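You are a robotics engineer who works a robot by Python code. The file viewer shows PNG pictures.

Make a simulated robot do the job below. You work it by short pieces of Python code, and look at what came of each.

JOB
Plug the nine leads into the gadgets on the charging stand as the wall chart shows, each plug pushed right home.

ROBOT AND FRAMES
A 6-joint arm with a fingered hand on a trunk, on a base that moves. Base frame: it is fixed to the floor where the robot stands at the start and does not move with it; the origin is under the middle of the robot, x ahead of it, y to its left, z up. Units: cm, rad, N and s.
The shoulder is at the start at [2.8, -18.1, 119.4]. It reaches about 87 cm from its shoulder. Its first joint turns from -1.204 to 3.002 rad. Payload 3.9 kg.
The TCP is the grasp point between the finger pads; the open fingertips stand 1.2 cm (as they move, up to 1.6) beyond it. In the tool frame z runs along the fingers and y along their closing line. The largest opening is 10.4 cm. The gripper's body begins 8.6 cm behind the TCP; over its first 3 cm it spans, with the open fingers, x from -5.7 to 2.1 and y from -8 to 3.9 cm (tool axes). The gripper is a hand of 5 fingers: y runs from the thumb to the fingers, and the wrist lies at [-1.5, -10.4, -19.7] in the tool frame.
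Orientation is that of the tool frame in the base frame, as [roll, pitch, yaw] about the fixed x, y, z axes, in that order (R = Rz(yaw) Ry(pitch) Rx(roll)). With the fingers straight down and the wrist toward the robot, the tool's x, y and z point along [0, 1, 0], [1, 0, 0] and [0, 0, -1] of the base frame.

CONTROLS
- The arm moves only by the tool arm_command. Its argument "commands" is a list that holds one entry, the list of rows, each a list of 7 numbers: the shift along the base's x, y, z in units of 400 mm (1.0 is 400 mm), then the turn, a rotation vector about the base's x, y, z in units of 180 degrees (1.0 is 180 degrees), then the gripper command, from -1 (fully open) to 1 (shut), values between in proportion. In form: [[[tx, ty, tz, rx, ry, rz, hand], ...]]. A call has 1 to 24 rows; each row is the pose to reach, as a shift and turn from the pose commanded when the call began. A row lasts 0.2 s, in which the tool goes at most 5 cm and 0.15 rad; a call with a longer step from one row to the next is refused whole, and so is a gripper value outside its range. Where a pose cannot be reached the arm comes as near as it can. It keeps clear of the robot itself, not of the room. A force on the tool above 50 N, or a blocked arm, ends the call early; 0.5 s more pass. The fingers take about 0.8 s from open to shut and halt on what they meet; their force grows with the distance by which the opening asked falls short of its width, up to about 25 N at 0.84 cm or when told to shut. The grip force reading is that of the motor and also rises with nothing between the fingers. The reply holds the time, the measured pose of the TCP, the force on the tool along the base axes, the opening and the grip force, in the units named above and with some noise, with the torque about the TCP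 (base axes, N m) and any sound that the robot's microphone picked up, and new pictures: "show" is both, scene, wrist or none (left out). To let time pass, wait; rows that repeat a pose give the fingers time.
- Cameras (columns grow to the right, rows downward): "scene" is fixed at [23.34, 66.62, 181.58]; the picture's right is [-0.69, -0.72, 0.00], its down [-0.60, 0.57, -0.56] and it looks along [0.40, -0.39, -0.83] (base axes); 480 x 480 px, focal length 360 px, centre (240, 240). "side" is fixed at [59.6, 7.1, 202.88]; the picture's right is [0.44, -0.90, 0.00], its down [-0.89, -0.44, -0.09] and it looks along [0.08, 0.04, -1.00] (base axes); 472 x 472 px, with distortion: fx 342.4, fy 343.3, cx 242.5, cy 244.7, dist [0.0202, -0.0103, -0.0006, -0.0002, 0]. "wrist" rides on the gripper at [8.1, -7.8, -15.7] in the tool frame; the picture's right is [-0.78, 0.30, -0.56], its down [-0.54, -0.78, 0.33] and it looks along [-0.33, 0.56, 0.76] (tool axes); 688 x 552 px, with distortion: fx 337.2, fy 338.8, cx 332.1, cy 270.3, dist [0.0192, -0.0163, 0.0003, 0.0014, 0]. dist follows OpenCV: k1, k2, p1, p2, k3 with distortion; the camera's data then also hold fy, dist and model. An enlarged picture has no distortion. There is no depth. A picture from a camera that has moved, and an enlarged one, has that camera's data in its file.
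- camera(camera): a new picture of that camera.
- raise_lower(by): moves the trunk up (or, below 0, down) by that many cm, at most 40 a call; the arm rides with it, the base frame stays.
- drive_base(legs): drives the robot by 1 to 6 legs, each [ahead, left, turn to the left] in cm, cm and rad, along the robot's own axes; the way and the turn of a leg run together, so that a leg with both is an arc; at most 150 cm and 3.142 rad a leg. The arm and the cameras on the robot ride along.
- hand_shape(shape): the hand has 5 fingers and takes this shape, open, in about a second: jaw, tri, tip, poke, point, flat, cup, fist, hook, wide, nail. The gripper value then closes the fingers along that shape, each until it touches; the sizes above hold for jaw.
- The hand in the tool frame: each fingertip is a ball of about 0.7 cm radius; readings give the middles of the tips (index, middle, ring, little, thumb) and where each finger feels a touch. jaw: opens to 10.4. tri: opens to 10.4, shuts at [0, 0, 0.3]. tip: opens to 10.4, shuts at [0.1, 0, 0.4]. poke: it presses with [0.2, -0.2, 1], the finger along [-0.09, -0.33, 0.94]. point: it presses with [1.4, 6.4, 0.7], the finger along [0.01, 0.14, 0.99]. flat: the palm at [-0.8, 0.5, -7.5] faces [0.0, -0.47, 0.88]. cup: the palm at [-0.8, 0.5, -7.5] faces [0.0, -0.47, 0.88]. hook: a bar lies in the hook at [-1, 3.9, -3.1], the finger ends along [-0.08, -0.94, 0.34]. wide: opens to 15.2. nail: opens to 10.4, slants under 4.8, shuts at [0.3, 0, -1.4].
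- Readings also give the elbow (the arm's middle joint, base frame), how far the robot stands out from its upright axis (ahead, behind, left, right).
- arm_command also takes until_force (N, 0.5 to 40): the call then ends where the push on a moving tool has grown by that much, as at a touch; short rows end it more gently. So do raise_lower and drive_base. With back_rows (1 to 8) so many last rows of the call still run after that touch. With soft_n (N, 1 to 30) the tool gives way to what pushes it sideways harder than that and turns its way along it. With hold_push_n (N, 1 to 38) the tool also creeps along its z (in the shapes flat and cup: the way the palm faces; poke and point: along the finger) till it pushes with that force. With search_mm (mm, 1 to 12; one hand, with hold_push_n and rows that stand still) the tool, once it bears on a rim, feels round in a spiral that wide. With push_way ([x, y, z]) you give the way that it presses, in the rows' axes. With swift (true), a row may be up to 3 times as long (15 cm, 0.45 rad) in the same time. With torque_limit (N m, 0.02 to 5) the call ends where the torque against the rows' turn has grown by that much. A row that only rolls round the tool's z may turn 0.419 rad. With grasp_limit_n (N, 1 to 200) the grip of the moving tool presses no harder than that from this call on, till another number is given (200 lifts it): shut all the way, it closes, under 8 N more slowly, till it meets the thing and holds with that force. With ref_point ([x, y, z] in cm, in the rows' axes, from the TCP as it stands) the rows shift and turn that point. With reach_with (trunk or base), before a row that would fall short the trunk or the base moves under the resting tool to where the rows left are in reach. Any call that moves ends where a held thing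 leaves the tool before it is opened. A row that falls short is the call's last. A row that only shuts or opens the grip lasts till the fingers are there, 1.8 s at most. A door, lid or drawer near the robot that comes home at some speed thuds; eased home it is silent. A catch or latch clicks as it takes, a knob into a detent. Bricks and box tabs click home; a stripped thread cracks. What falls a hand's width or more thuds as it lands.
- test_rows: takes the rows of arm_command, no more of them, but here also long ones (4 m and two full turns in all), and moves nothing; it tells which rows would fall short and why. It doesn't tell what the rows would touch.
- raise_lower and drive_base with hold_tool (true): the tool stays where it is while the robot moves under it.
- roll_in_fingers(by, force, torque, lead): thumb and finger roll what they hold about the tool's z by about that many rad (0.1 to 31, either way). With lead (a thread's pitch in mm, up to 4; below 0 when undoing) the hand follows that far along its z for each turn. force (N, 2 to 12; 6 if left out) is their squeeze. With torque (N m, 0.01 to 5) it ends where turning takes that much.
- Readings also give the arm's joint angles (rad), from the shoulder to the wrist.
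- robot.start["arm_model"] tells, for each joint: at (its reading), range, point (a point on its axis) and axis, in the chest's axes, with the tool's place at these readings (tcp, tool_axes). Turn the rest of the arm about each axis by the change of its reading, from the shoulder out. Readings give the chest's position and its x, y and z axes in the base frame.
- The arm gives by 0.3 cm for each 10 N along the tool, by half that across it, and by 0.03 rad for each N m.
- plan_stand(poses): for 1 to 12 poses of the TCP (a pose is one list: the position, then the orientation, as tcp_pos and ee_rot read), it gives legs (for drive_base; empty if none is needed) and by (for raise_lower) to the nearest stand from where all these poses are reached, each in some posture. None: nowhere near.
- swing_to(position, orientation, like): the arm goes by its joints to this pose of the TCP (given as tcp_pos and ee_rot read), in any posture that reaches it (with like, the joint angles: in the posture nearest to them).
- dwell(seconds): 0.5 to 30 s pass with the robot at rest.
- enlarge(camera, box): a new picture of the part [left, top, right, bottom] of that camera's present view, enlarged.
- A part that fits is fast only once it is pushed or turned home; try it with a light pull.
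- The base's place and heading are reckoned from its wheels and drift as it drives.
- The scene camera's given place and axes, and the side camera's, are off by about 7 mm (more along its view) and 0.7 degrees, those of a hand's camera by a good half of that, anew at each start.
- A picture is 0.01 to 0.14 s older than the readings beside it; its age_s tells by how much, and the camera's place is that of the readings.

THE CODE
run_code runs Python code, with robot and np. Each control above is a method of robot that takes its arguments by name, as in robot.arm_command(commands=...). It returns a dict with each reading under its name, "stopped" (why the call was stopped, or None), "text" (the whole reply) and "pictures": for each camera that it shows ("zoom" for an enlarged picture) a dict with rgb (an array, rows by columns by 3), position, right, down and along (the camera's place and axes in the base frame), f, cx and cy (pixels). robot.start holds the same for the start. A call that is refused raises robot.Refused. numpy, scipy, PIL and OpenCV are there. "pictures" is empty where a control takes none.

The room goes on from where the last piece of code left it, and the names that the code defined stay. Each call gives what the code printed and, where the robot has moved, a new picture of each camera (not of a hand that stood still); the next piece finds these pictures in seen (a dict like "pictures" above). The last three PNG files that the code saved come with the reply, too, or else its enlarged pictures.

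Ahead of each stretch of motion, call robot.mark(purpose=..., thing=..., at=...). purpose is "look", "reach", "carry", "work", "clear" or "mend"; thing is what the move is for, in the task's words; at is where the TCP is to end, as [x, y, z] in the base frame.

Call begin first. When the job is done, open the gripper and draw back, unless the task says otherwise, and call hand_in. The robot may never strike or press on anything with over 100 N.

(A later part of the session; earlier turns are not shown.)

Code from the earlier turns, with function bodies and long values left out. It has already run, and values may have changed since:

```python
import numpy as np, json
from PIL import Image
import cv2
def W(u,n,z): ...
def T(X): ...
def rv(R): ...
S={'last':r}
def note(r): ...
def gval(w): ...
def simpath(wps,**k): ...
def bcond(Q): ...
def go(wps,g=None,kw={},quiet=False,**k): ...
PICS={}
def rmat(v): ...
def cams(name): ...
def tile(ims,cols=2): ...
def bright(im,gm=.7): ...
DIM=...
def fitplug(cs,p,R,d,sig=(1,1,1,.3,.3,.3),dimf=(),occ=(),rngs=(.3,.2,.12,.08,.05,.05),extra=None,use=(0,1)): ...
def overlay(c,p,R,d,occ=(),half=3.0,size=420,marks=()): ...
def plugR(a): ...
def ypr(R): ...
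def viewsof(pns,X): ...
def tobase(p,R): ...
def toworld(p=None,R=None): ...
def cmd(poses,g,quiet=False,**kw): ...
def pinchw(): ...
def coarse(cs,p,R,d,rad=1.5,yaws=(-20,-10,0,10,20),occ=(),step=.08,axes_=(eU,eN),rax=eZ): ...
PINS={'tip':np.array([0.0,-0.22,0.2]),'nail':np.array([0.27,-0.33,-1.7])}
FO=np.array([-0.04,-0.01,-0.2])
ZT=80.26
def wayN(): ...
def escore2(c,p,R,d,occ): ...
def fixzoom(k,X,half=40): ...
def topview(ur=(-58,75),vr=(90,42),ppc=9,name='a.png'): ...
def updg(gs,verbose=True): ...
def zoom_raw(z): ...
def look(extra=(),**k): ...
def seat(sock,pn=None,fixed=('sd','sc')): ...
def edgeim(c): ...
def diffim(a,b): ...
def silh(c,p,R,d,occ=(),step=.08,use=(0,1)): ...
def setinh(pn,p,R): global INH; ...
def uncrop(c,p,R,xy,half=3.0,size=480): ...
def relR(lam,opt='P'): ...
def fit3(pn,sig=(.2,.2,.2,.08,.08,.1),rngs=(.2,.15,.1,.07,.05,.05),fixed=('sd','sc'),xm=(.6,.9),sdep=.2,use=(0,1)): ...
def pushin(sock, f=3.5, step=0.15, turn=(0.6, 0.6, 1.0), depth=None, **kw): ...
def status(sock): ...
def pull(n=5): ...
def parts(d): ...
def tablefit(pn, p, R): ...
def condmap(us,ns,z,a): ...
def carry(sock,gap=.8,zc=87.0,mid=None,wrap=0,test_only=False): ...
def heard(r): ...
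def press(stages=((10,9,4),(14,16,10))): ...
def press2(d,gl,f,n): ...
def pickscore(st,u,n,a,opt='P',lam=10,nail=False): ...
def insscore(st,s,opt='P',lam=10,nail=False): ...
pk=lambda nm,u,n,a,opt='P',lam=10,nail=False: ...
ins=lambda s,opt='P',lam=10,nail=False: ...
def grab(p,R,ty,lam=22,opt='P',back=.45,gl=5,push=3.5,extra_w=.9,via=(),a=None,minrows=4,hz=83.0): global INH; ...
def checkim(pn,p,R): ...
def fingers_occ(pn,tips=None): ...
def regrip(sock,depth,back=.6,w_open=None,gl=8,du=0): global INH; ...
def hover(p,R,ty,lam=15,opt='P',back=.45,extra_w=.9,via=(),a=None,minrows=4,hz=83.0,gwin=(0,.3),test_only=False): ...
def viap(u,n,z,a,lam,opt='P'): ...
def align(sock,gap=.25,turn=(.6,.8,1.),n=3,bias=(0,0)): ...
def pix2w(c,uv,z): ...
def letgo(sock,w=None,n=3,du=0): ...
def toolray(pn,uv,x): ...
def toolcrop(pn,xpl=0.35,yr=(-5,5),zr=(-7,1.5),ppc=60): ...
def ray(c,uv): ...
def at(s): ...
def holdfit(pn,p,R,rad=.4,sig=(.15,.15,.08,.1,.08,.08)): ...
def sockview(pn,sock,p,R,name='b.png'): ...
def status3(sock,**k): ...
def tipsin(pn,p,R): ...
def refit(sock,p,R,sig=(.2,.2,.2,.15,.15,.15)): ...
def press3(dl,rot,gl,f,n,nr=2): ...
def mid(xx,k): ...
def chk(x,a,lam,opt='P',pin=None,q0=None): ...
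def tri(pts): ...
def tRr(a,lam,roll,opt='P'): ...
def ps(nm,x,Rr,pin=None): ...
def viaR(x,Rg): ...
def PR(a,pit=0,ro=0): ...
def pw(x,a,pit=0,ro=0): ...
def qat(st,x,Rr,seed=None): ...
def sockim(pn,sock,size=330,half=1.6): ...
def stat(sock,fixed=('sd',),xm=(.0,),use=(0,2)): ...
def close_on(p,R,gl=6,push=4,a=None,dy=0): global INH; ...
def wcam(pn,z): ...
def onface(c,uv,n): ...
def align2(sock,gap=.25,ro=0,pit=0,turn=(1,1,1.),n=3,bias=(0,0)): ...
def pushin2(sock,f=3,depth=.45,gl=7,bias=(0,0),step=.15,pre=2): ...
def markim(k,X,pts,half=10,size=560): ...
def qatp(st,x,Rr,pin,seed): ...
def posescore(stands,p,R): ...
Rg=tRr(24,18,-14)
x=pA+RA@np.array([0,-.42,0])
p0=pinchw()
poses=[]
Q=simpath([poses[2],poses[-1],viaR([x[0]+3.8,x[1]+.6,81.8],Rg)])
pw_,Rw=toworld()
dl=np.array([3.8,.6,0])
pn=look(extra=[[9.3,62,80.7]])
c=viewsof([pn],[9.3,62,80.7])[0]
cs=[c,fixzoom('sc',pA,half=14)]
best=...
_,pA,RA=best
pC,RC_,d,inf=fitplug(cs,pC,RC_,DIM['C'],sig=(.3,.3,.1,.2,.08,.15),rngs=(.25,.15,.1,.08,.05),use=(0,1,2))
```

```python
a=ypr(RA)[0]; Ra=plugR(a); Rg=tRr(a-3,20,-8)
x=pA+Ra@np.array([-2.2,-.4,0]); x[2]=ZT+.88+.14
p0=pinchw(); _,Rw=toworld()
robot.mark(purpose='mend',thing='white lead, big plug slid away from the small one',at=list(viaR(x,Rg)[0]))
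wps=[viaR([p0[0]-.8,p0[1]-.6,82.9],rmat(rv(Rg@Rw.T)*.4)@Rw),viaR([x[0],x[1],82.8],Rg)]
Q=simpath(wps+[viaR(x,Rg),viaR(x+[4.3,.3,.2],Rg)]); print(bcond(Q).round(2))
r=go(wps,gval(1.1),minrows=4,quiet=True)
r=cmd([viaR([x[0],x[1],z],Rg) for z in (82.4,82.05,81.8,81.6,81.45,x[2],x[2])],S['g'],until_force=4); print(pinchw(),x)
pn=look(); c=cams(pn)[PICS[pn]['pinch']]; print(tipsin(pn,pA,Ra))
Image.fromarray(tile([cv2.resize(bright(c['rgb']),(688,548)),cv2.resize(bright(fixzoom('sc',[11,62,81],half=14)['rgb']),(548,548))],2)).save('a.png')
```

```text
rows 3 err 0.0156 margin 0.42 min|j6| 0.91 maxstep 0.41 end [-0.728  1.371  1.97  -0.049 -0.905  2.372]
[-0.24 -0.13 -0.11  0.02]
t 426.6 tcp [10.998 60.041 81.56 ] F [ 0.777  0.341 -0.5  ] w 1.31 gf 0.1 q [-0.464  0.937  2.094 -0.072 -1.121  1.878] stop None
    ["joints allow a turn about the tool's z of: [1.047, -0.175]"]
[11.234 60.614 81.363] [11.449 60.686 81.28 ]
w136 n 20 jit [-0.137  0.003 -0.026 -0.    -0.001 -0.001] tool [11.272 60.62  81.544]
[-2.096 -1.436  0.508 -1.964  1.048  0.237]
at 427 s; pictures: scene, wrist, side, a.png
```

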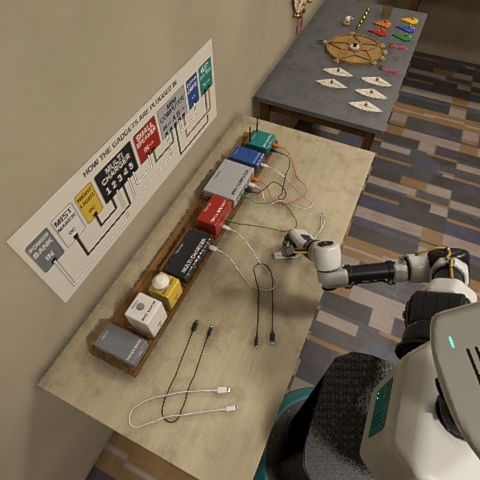

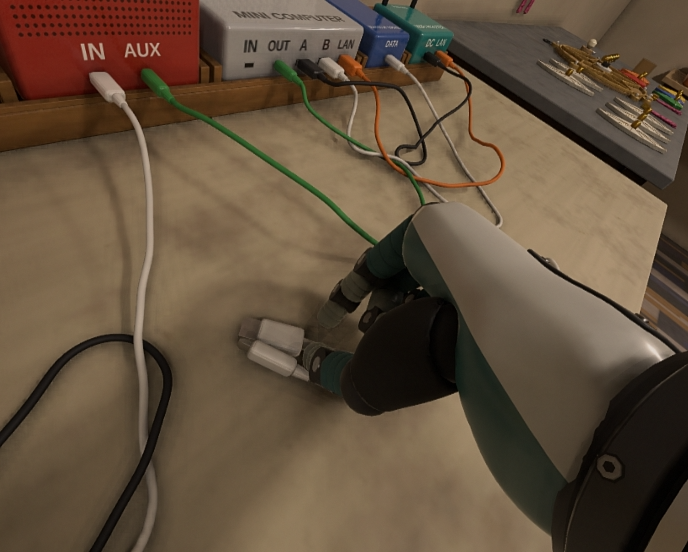

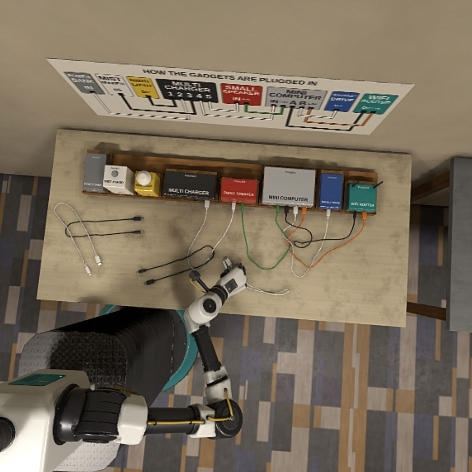

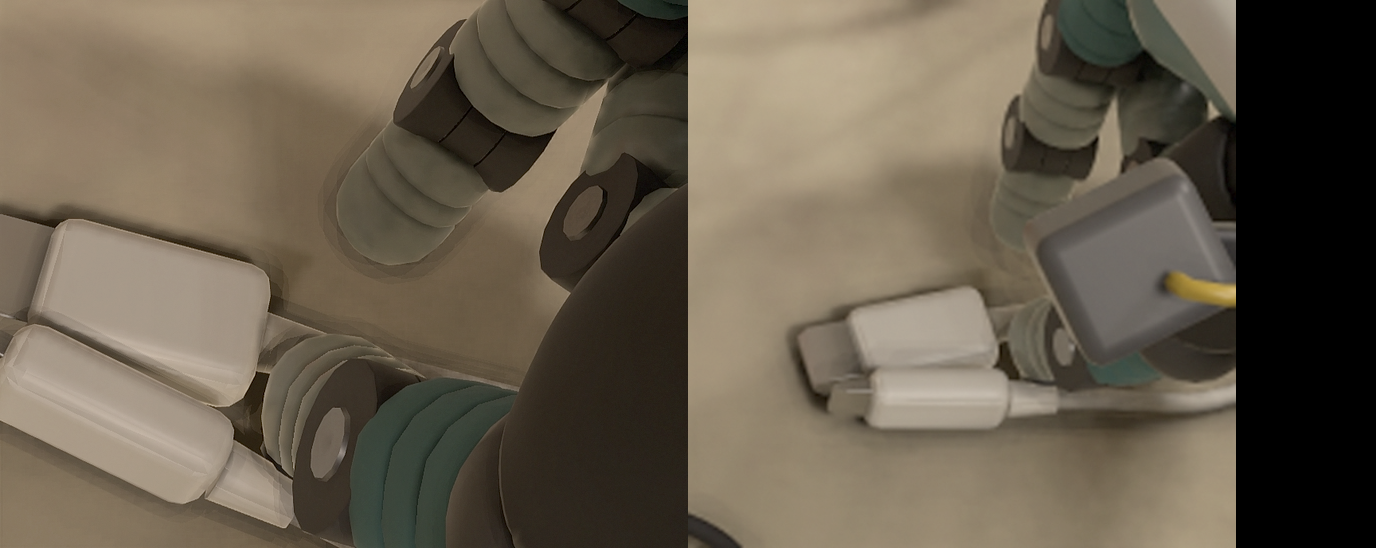

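```python
pw_,Rw=toworld(); x0=pinchw()
R2=tRr(a-12,20,-14); x1=x0+[0,0,-.25]; x2=x1+[3.7,1.3,.2]
Q=simpath([viaR(x1,Rw),viaR(x2,R2)],vmax=1.5); print(bcond(Q).round(2))
r=cmd([viaR(x1,Rw)]*3,[S['g'],gval(.5),1.0],quiet=True,grasp_limit_n=4); print(r['gripper_width'],r['finger_force'],T(r['ft_force']),r.get('touch'))
robot.mark(purpose='carry',thing='white lead, big plug slid away from the small one',at=list(viaR(x2,R2)[0]))
r=go([viaR(x1+[1.2,.45,.2],rmat(rv(R2@Rw.T)*.4)@Rw),viaR(x2,R2)],1.0,vmax=1.3)
pn=look(extra=[[9,61.7,80.7]]); c=cams(pn)[PICS[pn]['pinch']]; c2=viewsof([pn],[9,61.7,80.7])[0]
Image.fromarray(tile([cv2.resize(bright(k['rgb']),(600,480)) for k in (c,c2)]+[cv2.resize(bright(fixzoom('sc',[11,62,81],half=16)['rgb']),(600,480))],3)).save('a.png')
```

```text
rows 5 err 0.0000 margin 0.43 min|j6| 1.10 maxstep 0.06 end [-0.318  0.775  1.959 -0.221 -1.18   1.819]
[-0.13 -0.16 -0.18 -0.2  -0.22 -0.23]
0.01 2.8 [ 1.227 -0.157  1.6  ] None
t 430.2 tcp [14.808 61.249 81.48 ] F [-0.979 -0.584  3.3  ] w 0.01 gf 4.1 q [-0.335  0.787  1.972 -0.227 -1.18   1.834] stop None
    ["joints allow a turn about the tool's z of: [1.222, -0.524]"]
w137 n 19 jit [-0.075  0.097 -0.041 -0.     0.001 -0.   ] tool [15.029 61.695 81.384]
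at 430 s; pictures: scene, wrist, side, a.png
```

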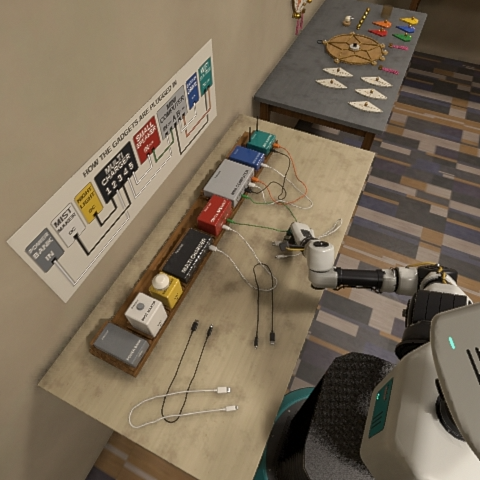

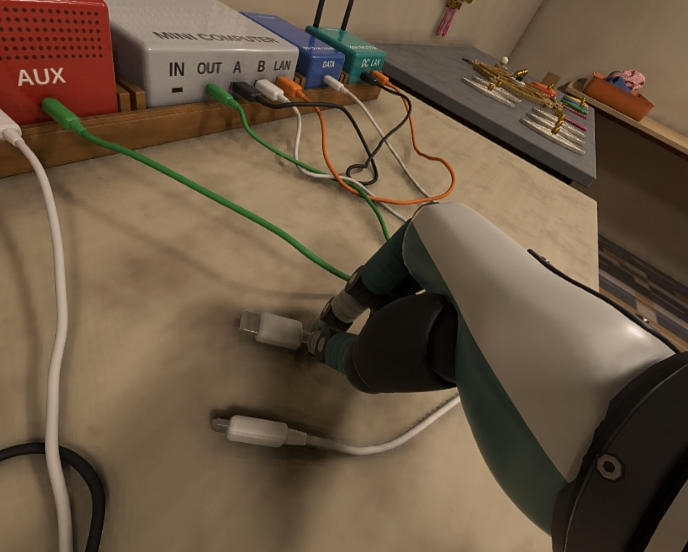

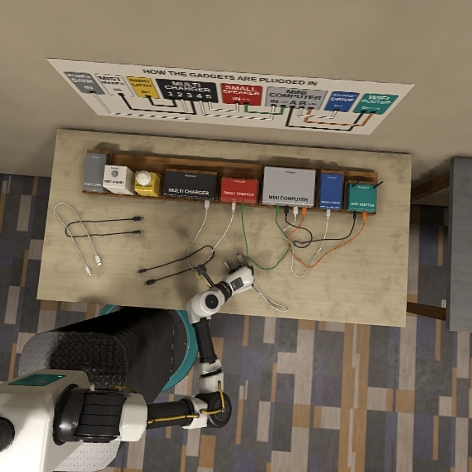

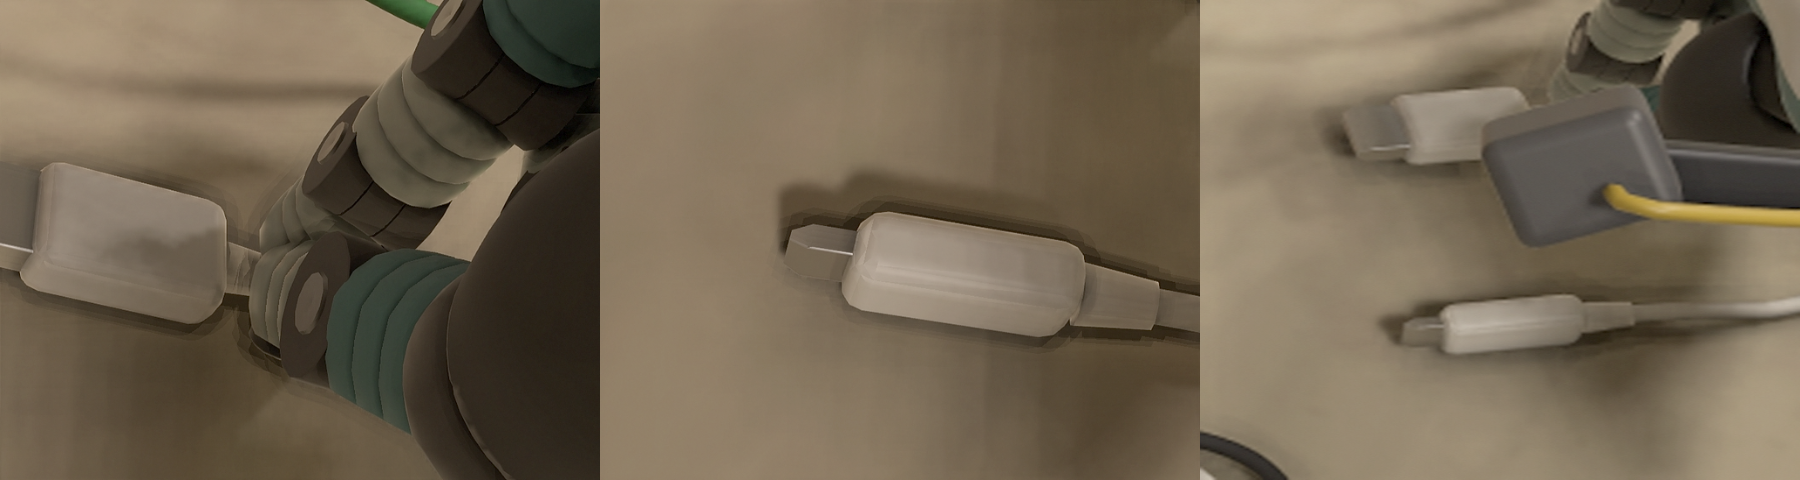

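```python
cs=[c2,fixzoom('sc',pC,half=14)]; best=None
for ro in (45,60,75,90):
    p_,R_=coarse(cs[:1],np.array([8.8,61.7,80.95]),PR(31,0,ro),DIM['C'],.8,(-6,0,6))
    p_,R_,d,inf=fitplug(cs,p_,R_,DIM['C'],sig=(.3,.3,.1,.2,.08,.15),rngs=(.2,.15,.1,.08,.05),use=(0,1,2)); e=escore2(c2,p_,R_,d,()); print(p_,ypr(R_),inf['inl'],e)
    if best is None or e>best[0]: best=(e,p_,R_)
_,pC,RC_=best; occ=fingers_occ(pn)
p_,R_=coarse([c],np.array([13.7,63.7,80.75]),PR(30,0,5),DIM['A'],1.,(-8,-4,0,4,8))
pA,RA,d,inf=fitplug([c],p_,R_,DIM['A'],sig=(.3,.3,.08,.2,.08,.15),occ=occ,rngs=(.2,.15,.1,.08,.05),use=(0,1)); print(pA,ypr(RA),inf['inl'],(pA-pC)@plugR(ypr(RC_)[0]))
Image.fromarray(tile([overlay(c2,pC,RC_,DIM['C'],size=400),overlay(cs[1],pC,RC_,DIM['C'],size=400),overlay(c,pA,RA,DIM['A'],occ,size=400)],3)).save('a.png')
topview(ur=(-10,40),vr=(80,44),ppc=16,name='b.png')
```

```text
[ 9.147 61.037 80.622] [29.4 -8.9 48.3] [0.72, 0.41] 3.6622865200042725
[ 9.073 61.004 80.845] [31.9 -2.1 50. ] [0.79, 0.26] 4.055527687072754
[ 8.996 60.988 81.003] [33.3  1.6 89.7] [0.89, 0.82] 4.368654251098633
[ 8.996 60.988 81.003] [33.4  1.7 89.7] [0.91, 0.82] 4.37609338760376
[13.692 63.768 80.798] [37.5  8.2 -1.5] [0.75] [-0.263 -5.451 -0.204]
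at 430 s; pictures: a.png, b.png
```

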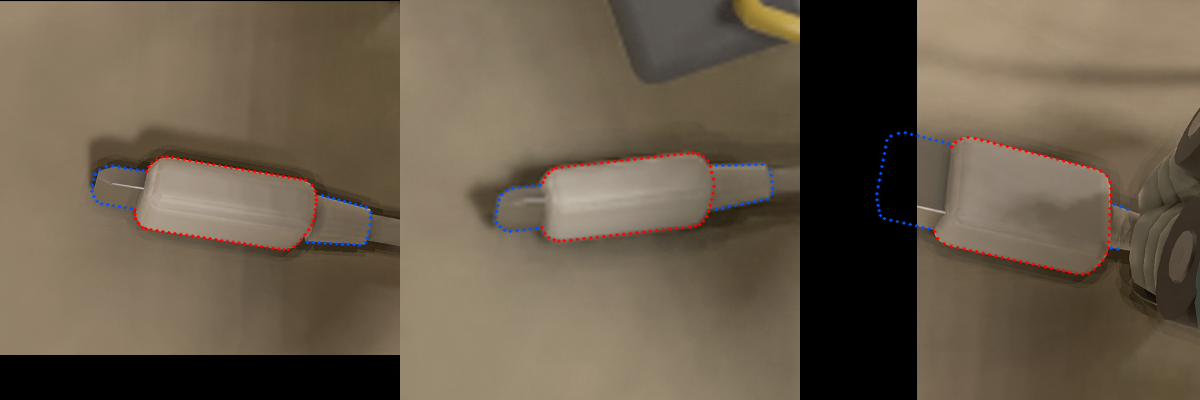

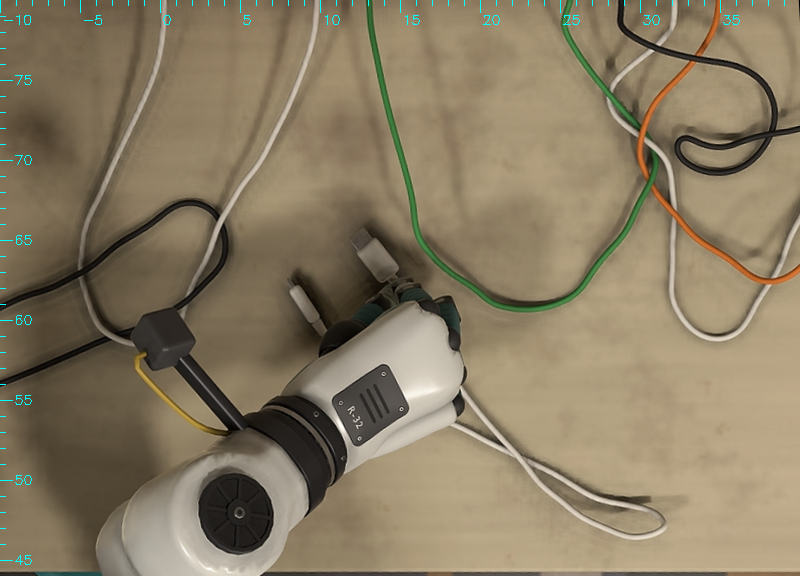

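```python
pw_,Rw=toworld(); a=ypr(RC_)[0]; Ra=plugR(a); Rg=tRr(a-3,18,-8)
robot.mark(purpose='reach',thing='white lead, small plug (for the computer IN)',at=list(W(10.3,61.5,80.6)))
r=go([tobase(pw_+[0,0,.5],Rw),tobase(pw_+[-2.5,.4,1.9],rmat(rv(Rg@Rw.T)*.5)@Rw)],gval(1.3),minrows=4,gwin=(0,.3),quiet=True)
note(robot.hand_shape(shape='nail')); S['g']=-1.; PIN=PINS['nail']
th=np.array([.17,-1.76,-1.45])+FO                      # thumb ball at 2 cm opening
def viaT(x,Rg): return tobase(np.array(x,float)-Rg@th,Rg)
xt=pC+Ra@np.array([-.1,.05,0]); ztop=ZT+1.23+.72
wps=[viaT([xt[0],xt[1],ztop+1.1],Rg)]; Q=simpath(wps); print(bcond(Q).round(2))
r=go(wps,gval(2.0),minrows=5,gwin=(0,.8))
pn=look(extra=[pC]); c2=viewsof([pn],pC)[0]; occ=fingers_occ(pn); cs=[c2]
p_,R_,d,inf=fitplug(cs,pC-[0,0,.11],RC_,DIM['C'],sig=(.3,.3,.02,.15,.03,.1),occ=occ,rngs=(.2,.15,.1,.08,.05),use=(0,1,2)); print(p_,ypr(R_),inf['inl'],tipsin(pn,p_,plugR(ypr(R_)[0])))
Image.fromarray(tile([overlay(c2,p_,R_,DIM['C'],occ,size=480),overlay(fixzoom('sc',pC,half=14),p_,R_,DIM['C'],size=480)],2)).save('a.png')
```

```text
rows 1 err 0.0001 margin 0.45 min|j6| 1.21 maxstep 0.13 end [-0.305  0.786  2.064 -0.053 -1.205  1.65 ]
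[-0.17 -0.19]
t 434.2 tcp [10.33  61.988 81.99 ] F [-0.016 -0.316 -0.2  ] w 2.83 gf 0.0 q [-0.279  0.761  2.072 -0.061 -1.237  1.623] stop None
    ["joints allow a turn about the tool's z of: [1.047, -0.349]"]
w138 n 20 jit [-0.126  0.009 -0.028 -0.     0.    -0.001] tool [10.496 62.509 82.032]
[ 9.008 60.972 80.864] [34.6  0.4 90.1] [0.98] [-0.023 -3.608  2.915  0.305  0.278  2.571]
at 434 s; pictures: scene, wrist, side, a.png
```

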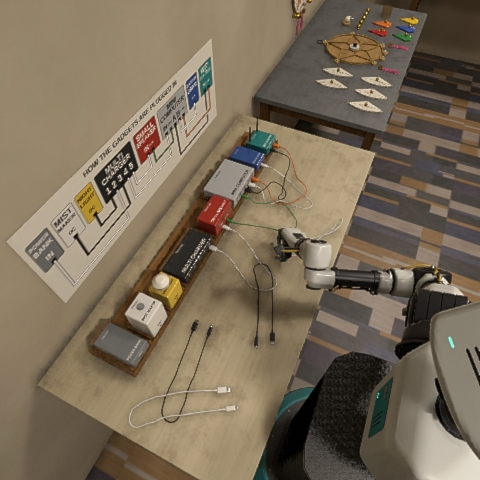

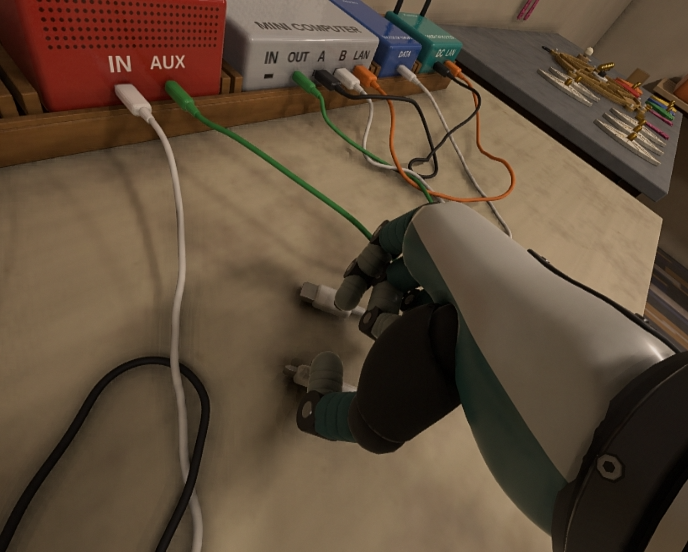

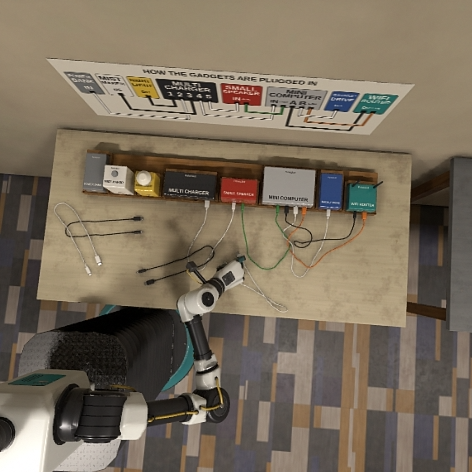

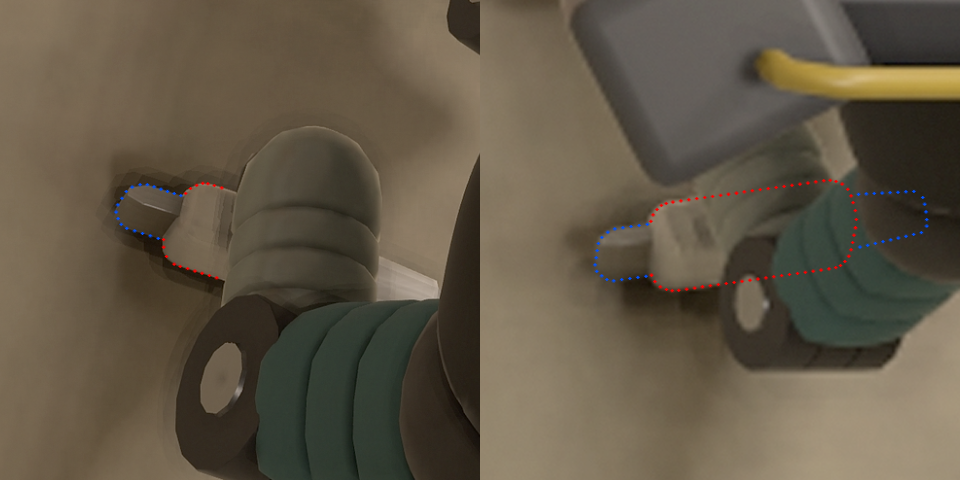

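```python
pC,RC_=p_,R_; Ra=plugR(ypr(RC_)[0]); pw_,Rw=toworld(); b=pw_+Ra@np.array([-.33,0,0])
robot.mark(purpose='work',thing='white lead, small plug rolled flat',at=list(tobase(b+Ra@np.array([0,1.2,-1.6]),Rw)[0]))
r=cmd([tobase(b+[0,0,-z],Rw) for z in (.35,.7,.9,1.05,1.2,1.35,1.5)],S['g'],until_force=2); print(r['fingertips'][4],toworld()[0]-pw_)
pw_,Rw=toworld()
r=cmd([tobase(pw_+Ra[:,1]*y,Rw) for y in (0,0,0,.2,.45,.7,.95,1.15,1.25,1.25,1.25,1.25)],S['g'],hold_push_n=3.5,push_way=[0,0,-1]); print(toworld()[0]-pw_)
pn=look(extra=[pC]); c2=viewsof([pn],pC)[0]
Image.fromarray(tile([cv2.resize(bright(c2['rgb']),(600,480)),cv2.resize(bright(fixzoom('sc',pC,half=14)['rgb']),(600,480))],2)).save('a.png')
```

```text
t 436.3 tcp [10.417 61.578 80.86 ] F [0.85  0.527 1.1  ] w 2.03 gf 0.0 q [-0.298  0.747  2.047 -0.077 -1.194  1.625] stop stopped in row 7: the force on the tool changed by as much as was asked; the commanded pose now lies on the row's line, as far along as the tool got
    ['touch: [-, -, -, -, [-0.14, -1.98, -0.82]]', "joints allow a turn about the tool's z of: [1.047, -0.524]", "stopped in row 7: the force on the tool changed by as much as was asked; the commanded pose now lies on the row's line, as far along as the tool got"]
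[0.31, -1.82, -1.53] [ 0.084 -0.409 -1.13 ]
t 439.2 tcp [ 9.18  60.966 80.79 ] F [-1.057 -0.232  4.3  ] w 2.14 gf 0.1 q [-0.309  0.709  2.075 -0.108 -1.211  1.611] stop None
    ['mean force: [-0.69, 0.03, 3.16]', 'touch: [-, -, -, -, [-0.11, -1.25, -0.69]]', "joints allow a turn about the tool's z of: [1.047, -0.524]"]
[-1.242 -0.602 -0.071]
w139 n 18 jit [ 0.104  0.125  0.003  0.     0.    -0.001] tool [ 9.484 61.513 80.736]
at 439 s; pictures: scene, wrist, side, a.png
```

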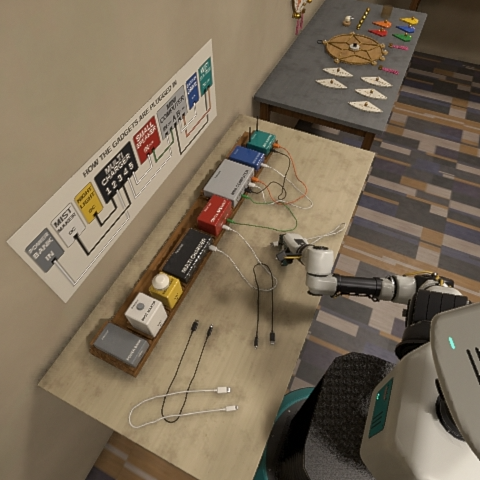

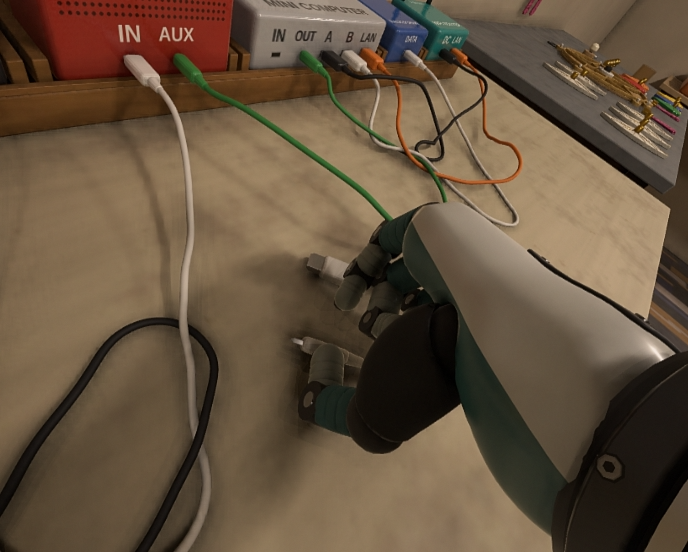

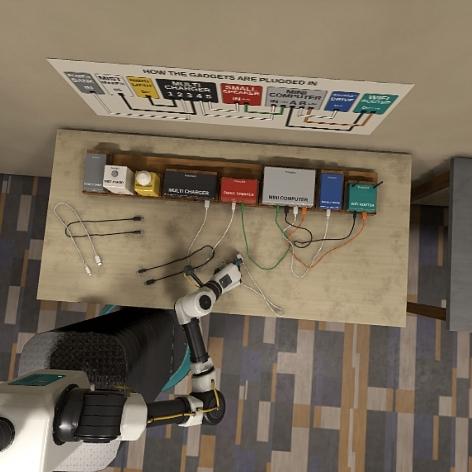

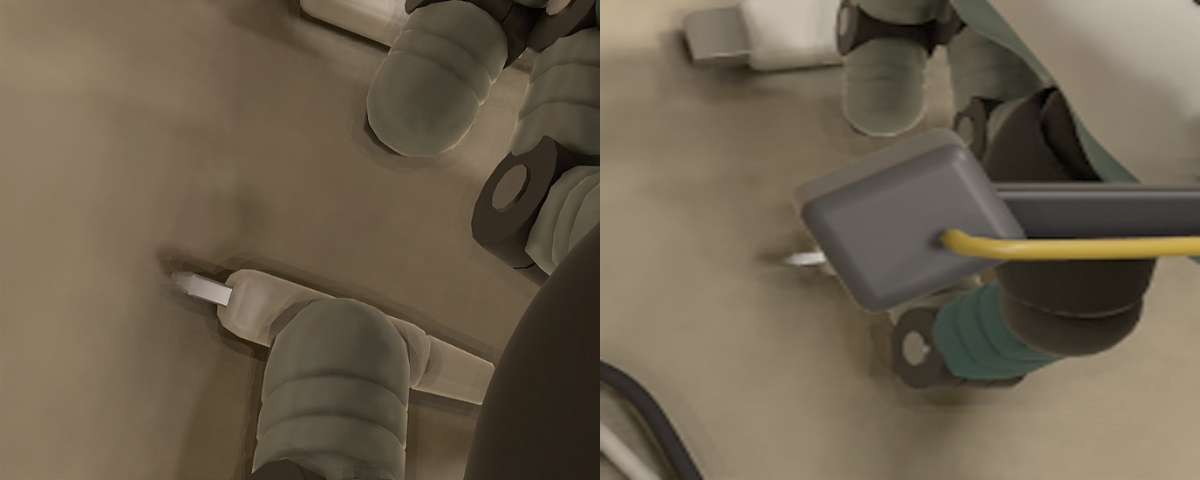

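```python
pw_,Rw=toworld()
r=cmd([tobase(pw_+Ra[:,1]*y+[0,0,-z],Rw) for y,z in ((.2,.03),(.4,.08),(.6,.16),(.8,.26),(1.,.38),(1.1,.45))],S['g'],hold_push_n=3.5,push_way=[0,0,-1]); print(toworld()[0]-pw_)
pn=look(extra=[pC]); c2=viewsof([pn],pC)[0]; occ=fingers_occ(pn); best=None
for ro in (0,20,40):
    p_,R_=coarse([c2],pC+Ra[:,1]*.9-[0,0,.2-.006*ro],PR(34,0,ro),DIM['C'],.8,(-8,0,8),occ=occ)
    p_,R_,d,inf=fitplug([c2],p_,R_,DIM['C'],sig=(.3,.3,.06,.2,.05,.15),occ=occ,rngs=(.2,.15,.1,.08,.05),use=(0,1,2)); e=escore2(c2,p_,R_,d,occ); print(p_,ypr(R_),inf['inl'],e)
    if best is None or e>best[0]: best=(e,p_,R_)
_,p_,R_=best; print(tipsin(pn,p_,plugR(ypr(R_)[0])))
Image.fromarray(tile([bright(overlay(c2,p_,R_,DIM['C'],occ,size=480)),overlay(fixzoom('sc',pC,half=14),p_,R_,DIM['C'],size=480)],2)).save('a.png')
```

```text
t 441.0 tcp [ 8.482 60.444 79.87 ] F [ 0.186 -0.073 -0.7  ] w 2.12 gf 0.0 q [-0.312  0.646  2.073 -0.155 -1.204  1.581] stop None
    ["joints allow a turn about the tool's z of: [1.047, -0.698]"]
[-0.701 -0.516 -0.921]
w140 n 13 jit [ 0.119  0.028  0.017  0.    -0.003 -0.   ] tool [ 8.646 60.883 79.754]
[ 9.075 60.987 80.671] [30.6 -3.5 19.1] [0.75] 3.817540407180786
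[ 8.995 60.977 80.779] [29.5 -5.  20.4] [0.78] 3.8555238246917725
[ 8.906 60.952 80.915] [27.2 -8.6 21.6] [0.77] 3.856947422027588
[-0.073 -1.311  0.726 -0.386  2.285  0.312]
at 441 s; pictures: scene, wrist, side, a.png
```

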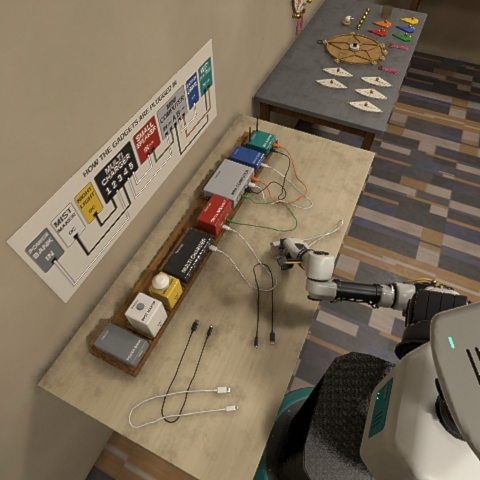

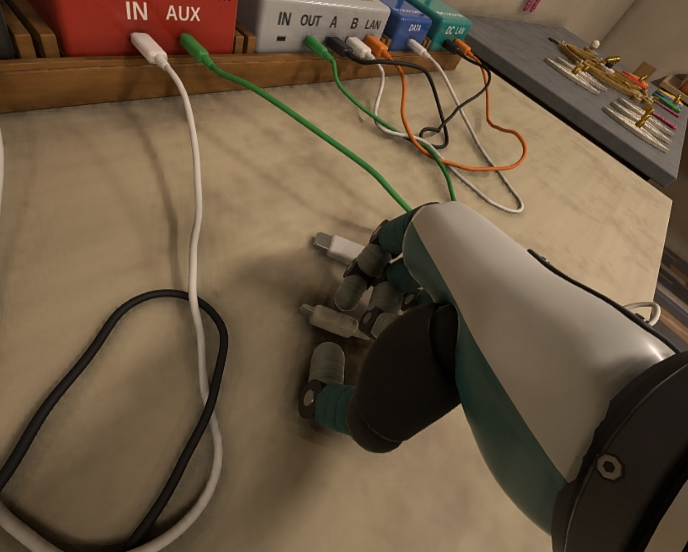

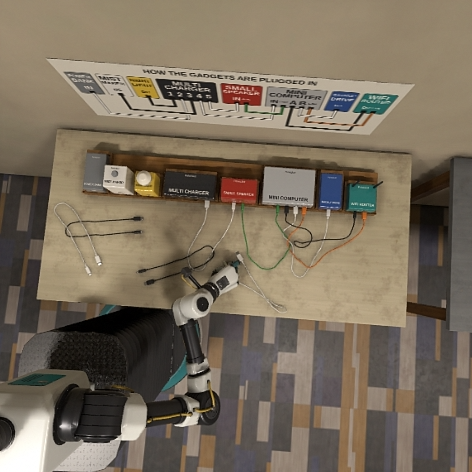

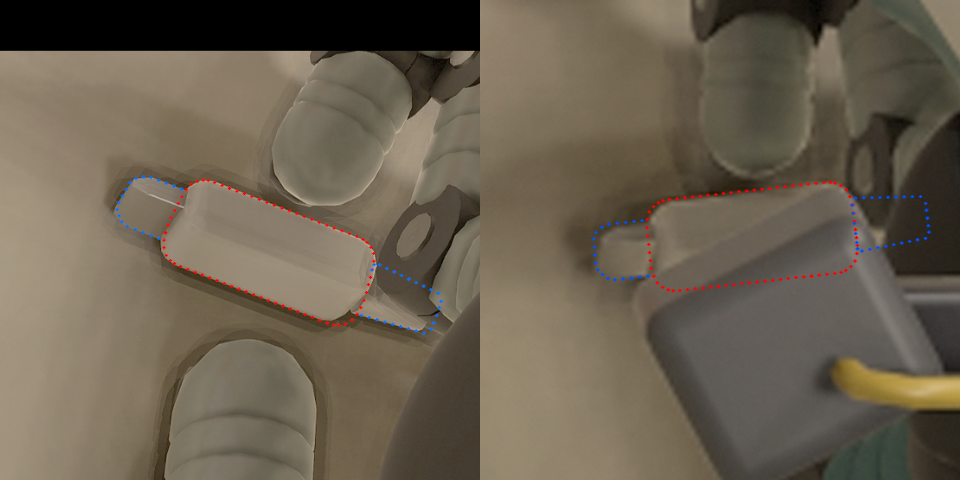

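```python
p_,R_,d,inf=fitplug([c2],pC,RC_,DIM['C'],sig=(.3,.3,.02,.15,.03,.1),occ=occ,rngs=(.2,.15,.1,.08,.05),use=(0,1,2)); print(p_,ypr(R_),inf['inl']); pC,RC_=p_,R_; Ra=plugR(ypr(RC_)[0])
tp_=tipsin(pn,pC,Ra); print(tp_)
pw_,Rw=toworld(); ix=tp_[:3]; tgt=np.array([-.15,-.33,.615+.72]); dl=Ra@(tgt-ix); b=pw_+dl; print(dl)
robot.mark(purpose='mend',thing='white lead, small plug rolled flat',at=list(tobase(b+Ra@np.array([0,1.6,-.45]),Rw)[0]))
poses=[tobase(pw_+[0,0,dl[2]*.7],Rw),tobase(pw_+dl*[.3,.3,1]+[0,0,.45],Rw),tobase(b+[0,0,.45],Rw)]+[tobase(b+[0,0,z],Rw) for z in (.3,.15,0,-.15,-.3)]
r=cmd(poses,S['g'],until_force=2); print(toworld()[0]-b)
pn=look(verbose=False); print(tipsin(pn,pC,Ra)); c=cams(pn)[PICS[pn]['pinch']]; Image.fromarray(bright(overlay(c,pC,RC_,DIM['C'],size=480))).save('a.png')
```

```text
[ 8.985 60.983 80.769] [34.3  2.2 91.7] [0.89]
[-0.216 -1.209  0.873 -0.082  2.398  0.458]
[-0.763 -0.441  0.462]
t 443.5 tcp [ 7.602 59.95  80.47 ] F [ 0.279 -0.109  1.9  ] w 2.04 gf 0.0 q [-0.318  0.628  2.108 -0.169 -1.234  1.569] stop stopped in row 8: the force on the tool changed by as much as was asked; the commanded pose now lies on the row's line, as far along as the tool got
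    ['touch: [[-0.14, 1.22, -0.81], -, -, -, -]', "joints allow a turn about the tool's z of: [1.047, -0.524]", "stopped in row 8: the force on the tool changed by as much as was asked; the commanded pose now lies on the row's line, as far along as the tool got"]
[-0.121 -0.046  0.137]
[-0.059 -0.134  1.441  0.099  3.284  1.063]
at 444 s; pictures: scene, wrist, side, a.png
```

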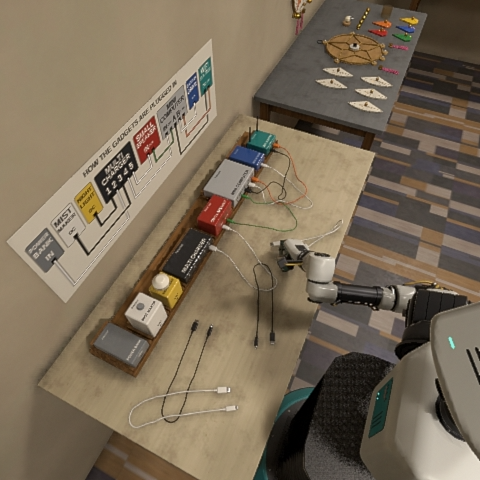

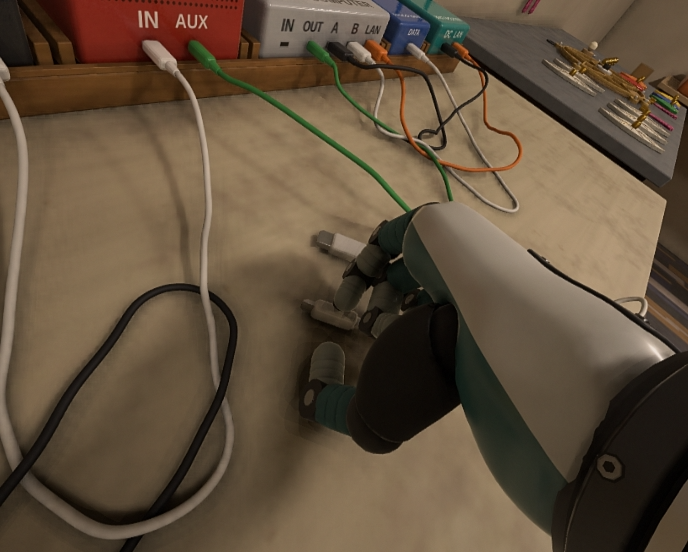

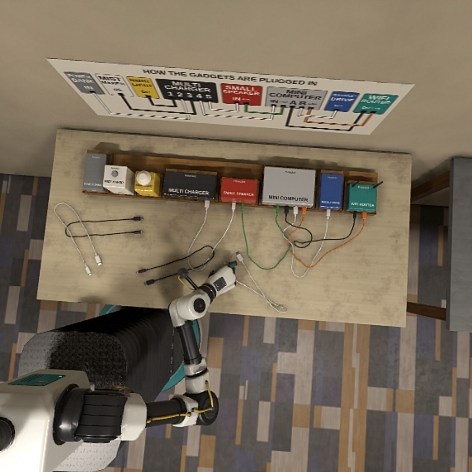

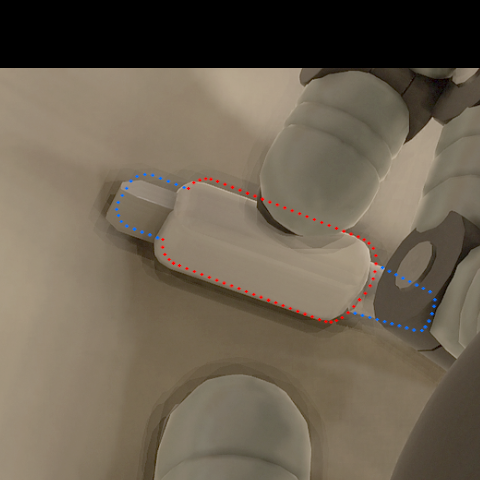

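```python
pw_,Rw=toworld()
r=cmd([tobase(pw_+Ra[:,1]*y+[0,0,z],Rw) for y,z in ((0,0),(.25,.06),(.5,.12),(.75,.14),(1.,.1),(1.25,.02),(1.45,-.1),(1.6,-.25),(1.65,-.35),(1.65,-.35),(1.65,-.35))],S['g'],hold_push_n=3,push_way=[0,0,-1]); print(toworld()[0]-pw_)
pn=look(verbose=False); c=cams(pn)[PICS[pn]['pinch']]; occ=fingers_occ(pn); best=None
for ro in (0,30,60,90):
    p_,R_=coarse([c],pC+Ra[:,1]*(90-ro)/90+[0,0,-.1+.003*min(ro,60)],PR(34,0,ro),DIM['C'],.6,(-8,0,8),occ=occ)
    p_,R_,d,inf=fitplug([c],p_,R_,DIM['C'],sig=(.3,.3,.06,.2,.05,.15),occ=occ,rngs=(.2,.15,.1,.08,.05),use=(0,1,2)); e=escore2(c,p_,R_,d,occ); print(p_,ypr(R_),inf['inl'],e)
    if best is None or e>best[0]: best=(e,p_,R_)
_,p_,R_=best; print(tipsin(pn,p_,plugR(ypr(R_)[0])))
Image.fromarray(tile([bright(overlay(c,p_,R_,DIM['C'],occ,size=480)),overlay(fixzoom('sc',pC,half=14),p_,R_,DIM['C'],size=480)],2)).save('a.png')
```

```text
t 446.2 tcp [ 6.242 58.968 80.08 ] F [0.534 0.543 1.5  ] w 2.08 gf 0.0 q [-0.333  0.565  2.136 -0.218 -1.243  1.539] stop None
    ['mean force: [-0.3, 0.28, 1.58]', 'touch: [[0.01, 2.28, -0.84], -, -, -, -]', "joints allow a turn about the tool's z of: [1.047, -0.698]"]
[-1.368 -0.972 -0.391]
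[ 8.721 60.806 80.663] [27.9 -0.6  3.9] [0.47] 2.253933906555176
[ 8.835 60.858 80.769] [32.  -3.9 30.6] [0.81] 2.818903923034668
[ 8.651 60.794 80.889] [37.3 -0.6 54.1] [0.65] 2.8718039989471436
[ 8.593 60.75  80.981] [35.5 -2.9 95.2] [0.72] 2.302777051925659
[-0.104  0.968  0.913  0.215  4.622  0.631]
at 446 s; pictures: scene, wrist, side, a.png
```

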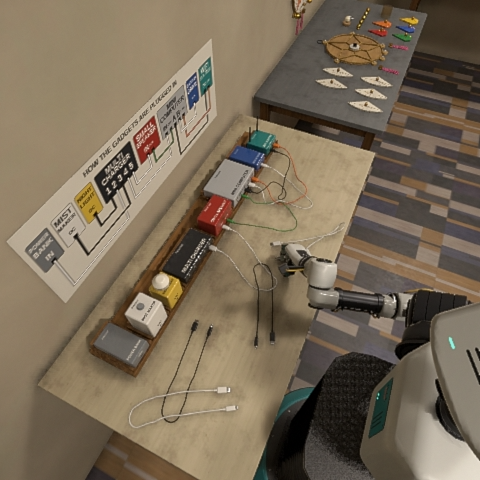

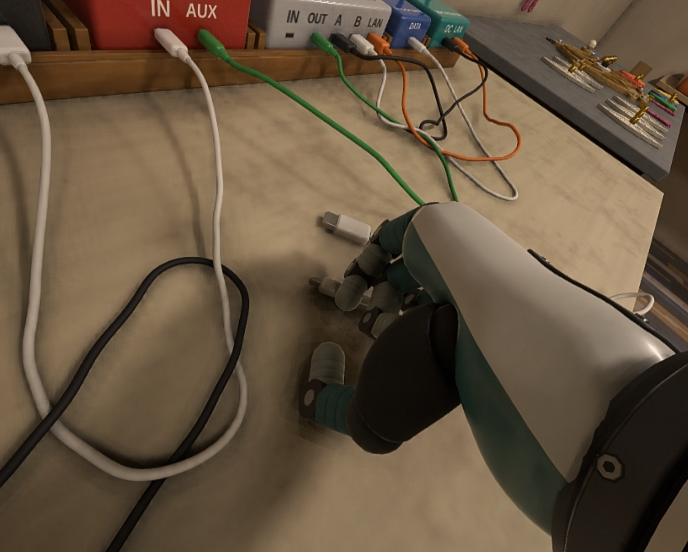

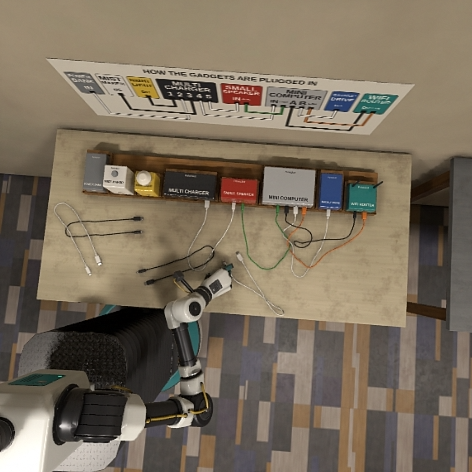

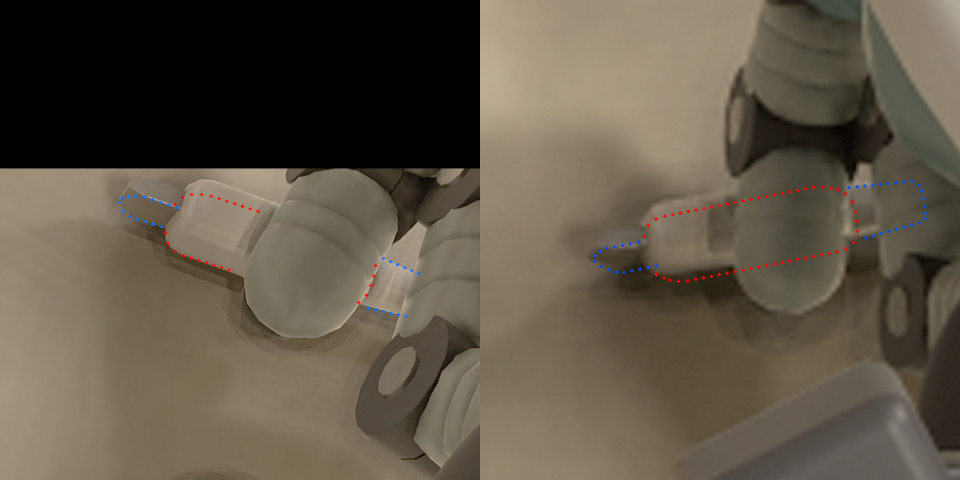

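```python
pw_,Rw=toworld(); Rg=tRr(27,18,-3); ixc=np.array([.37,.55,-1.4])+FO
def viaI(x,Rg): return tobase(np.array(x,float)-Rg@ixc,Rg)
xg=np.array([8.8,60.85,ZT+1.93+1.0])
wps=[tobase(pw_+[0,0,.9],Rw),viaI(xg,Rg)]; Q=simpath(wps+[viaI(xg+[1.4,.9,-1.5],Rg)],vmax=1.5); print(bcond(Q).round(2))
r=go(wps,gval(.1),minrows=4,gwin=(.3,.8),kw=dict(grasp_limit_n=4)); print(r['fingertips'])
pn=look(extra=[pC],verbose=False); c2=viewsof([pn],pC)[0]; occ=fingers_occ(pn)
p_,R_=coarse([c2],np.array([8.8,60.85,80.87]),PR(34,0,90),DIM['C'],.6,(-6,0,6),occ=occ)
p_,R_,d,inf=fitplug([c2],p_,R_,DIM['C'],sig=(.3,.3,.01,.15,.03,.1),occ=occ,rngs=(.2,.15,.1,.08,.05),use=(0,1,2)); print(p_,ypr(R_),inf['inl'],tipsin(pn,p_,plugR(ypr(R_)[0])))
Image.fromarray(tile([bright(overlay(c2,p_,R_,DIM['C'],occ,size=480)),overlay(fixzoom('sc',pC,half=14),p_,R_,DIM['C'],size=480)],2)).save('a.png')
```

```text
rows 5 err 0.0000 margin 0.37 min|j6| 1.23 maxstep 0.10 end [-0.259  0.717  2.037 -0.006 -1.261  1.623]
[-0.24 -0.22 -0.21 -0.2  -0.21 -0.23]
t 447.6 tcp [ 8.291 60.422 81.53 ] F [ 0.382 -1.222  0.7  ] w 0.27 gf 0.2 q [-0.279  0.726  2.131 -0.007 -1.34   1.639] stop None
    ["joints allow a turn about the tool's z of: [0.873, -0.349]"]
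[[0.41, 0.65, -1.25], [-0.91, -0.42, -4.72], [-2.52, -0.64, -5.51], [-3.66, -0.91, -6.24], [0.33, -1.08, -1.51]]
[ 8.906 61.002 80.949] [32.8  2.4 89.8] [0.9] [ 0.051 -0.17   2.051  0.07   1.576  2.19 ]
at 448 s; pictures: scene, wrist, side, a.png
```

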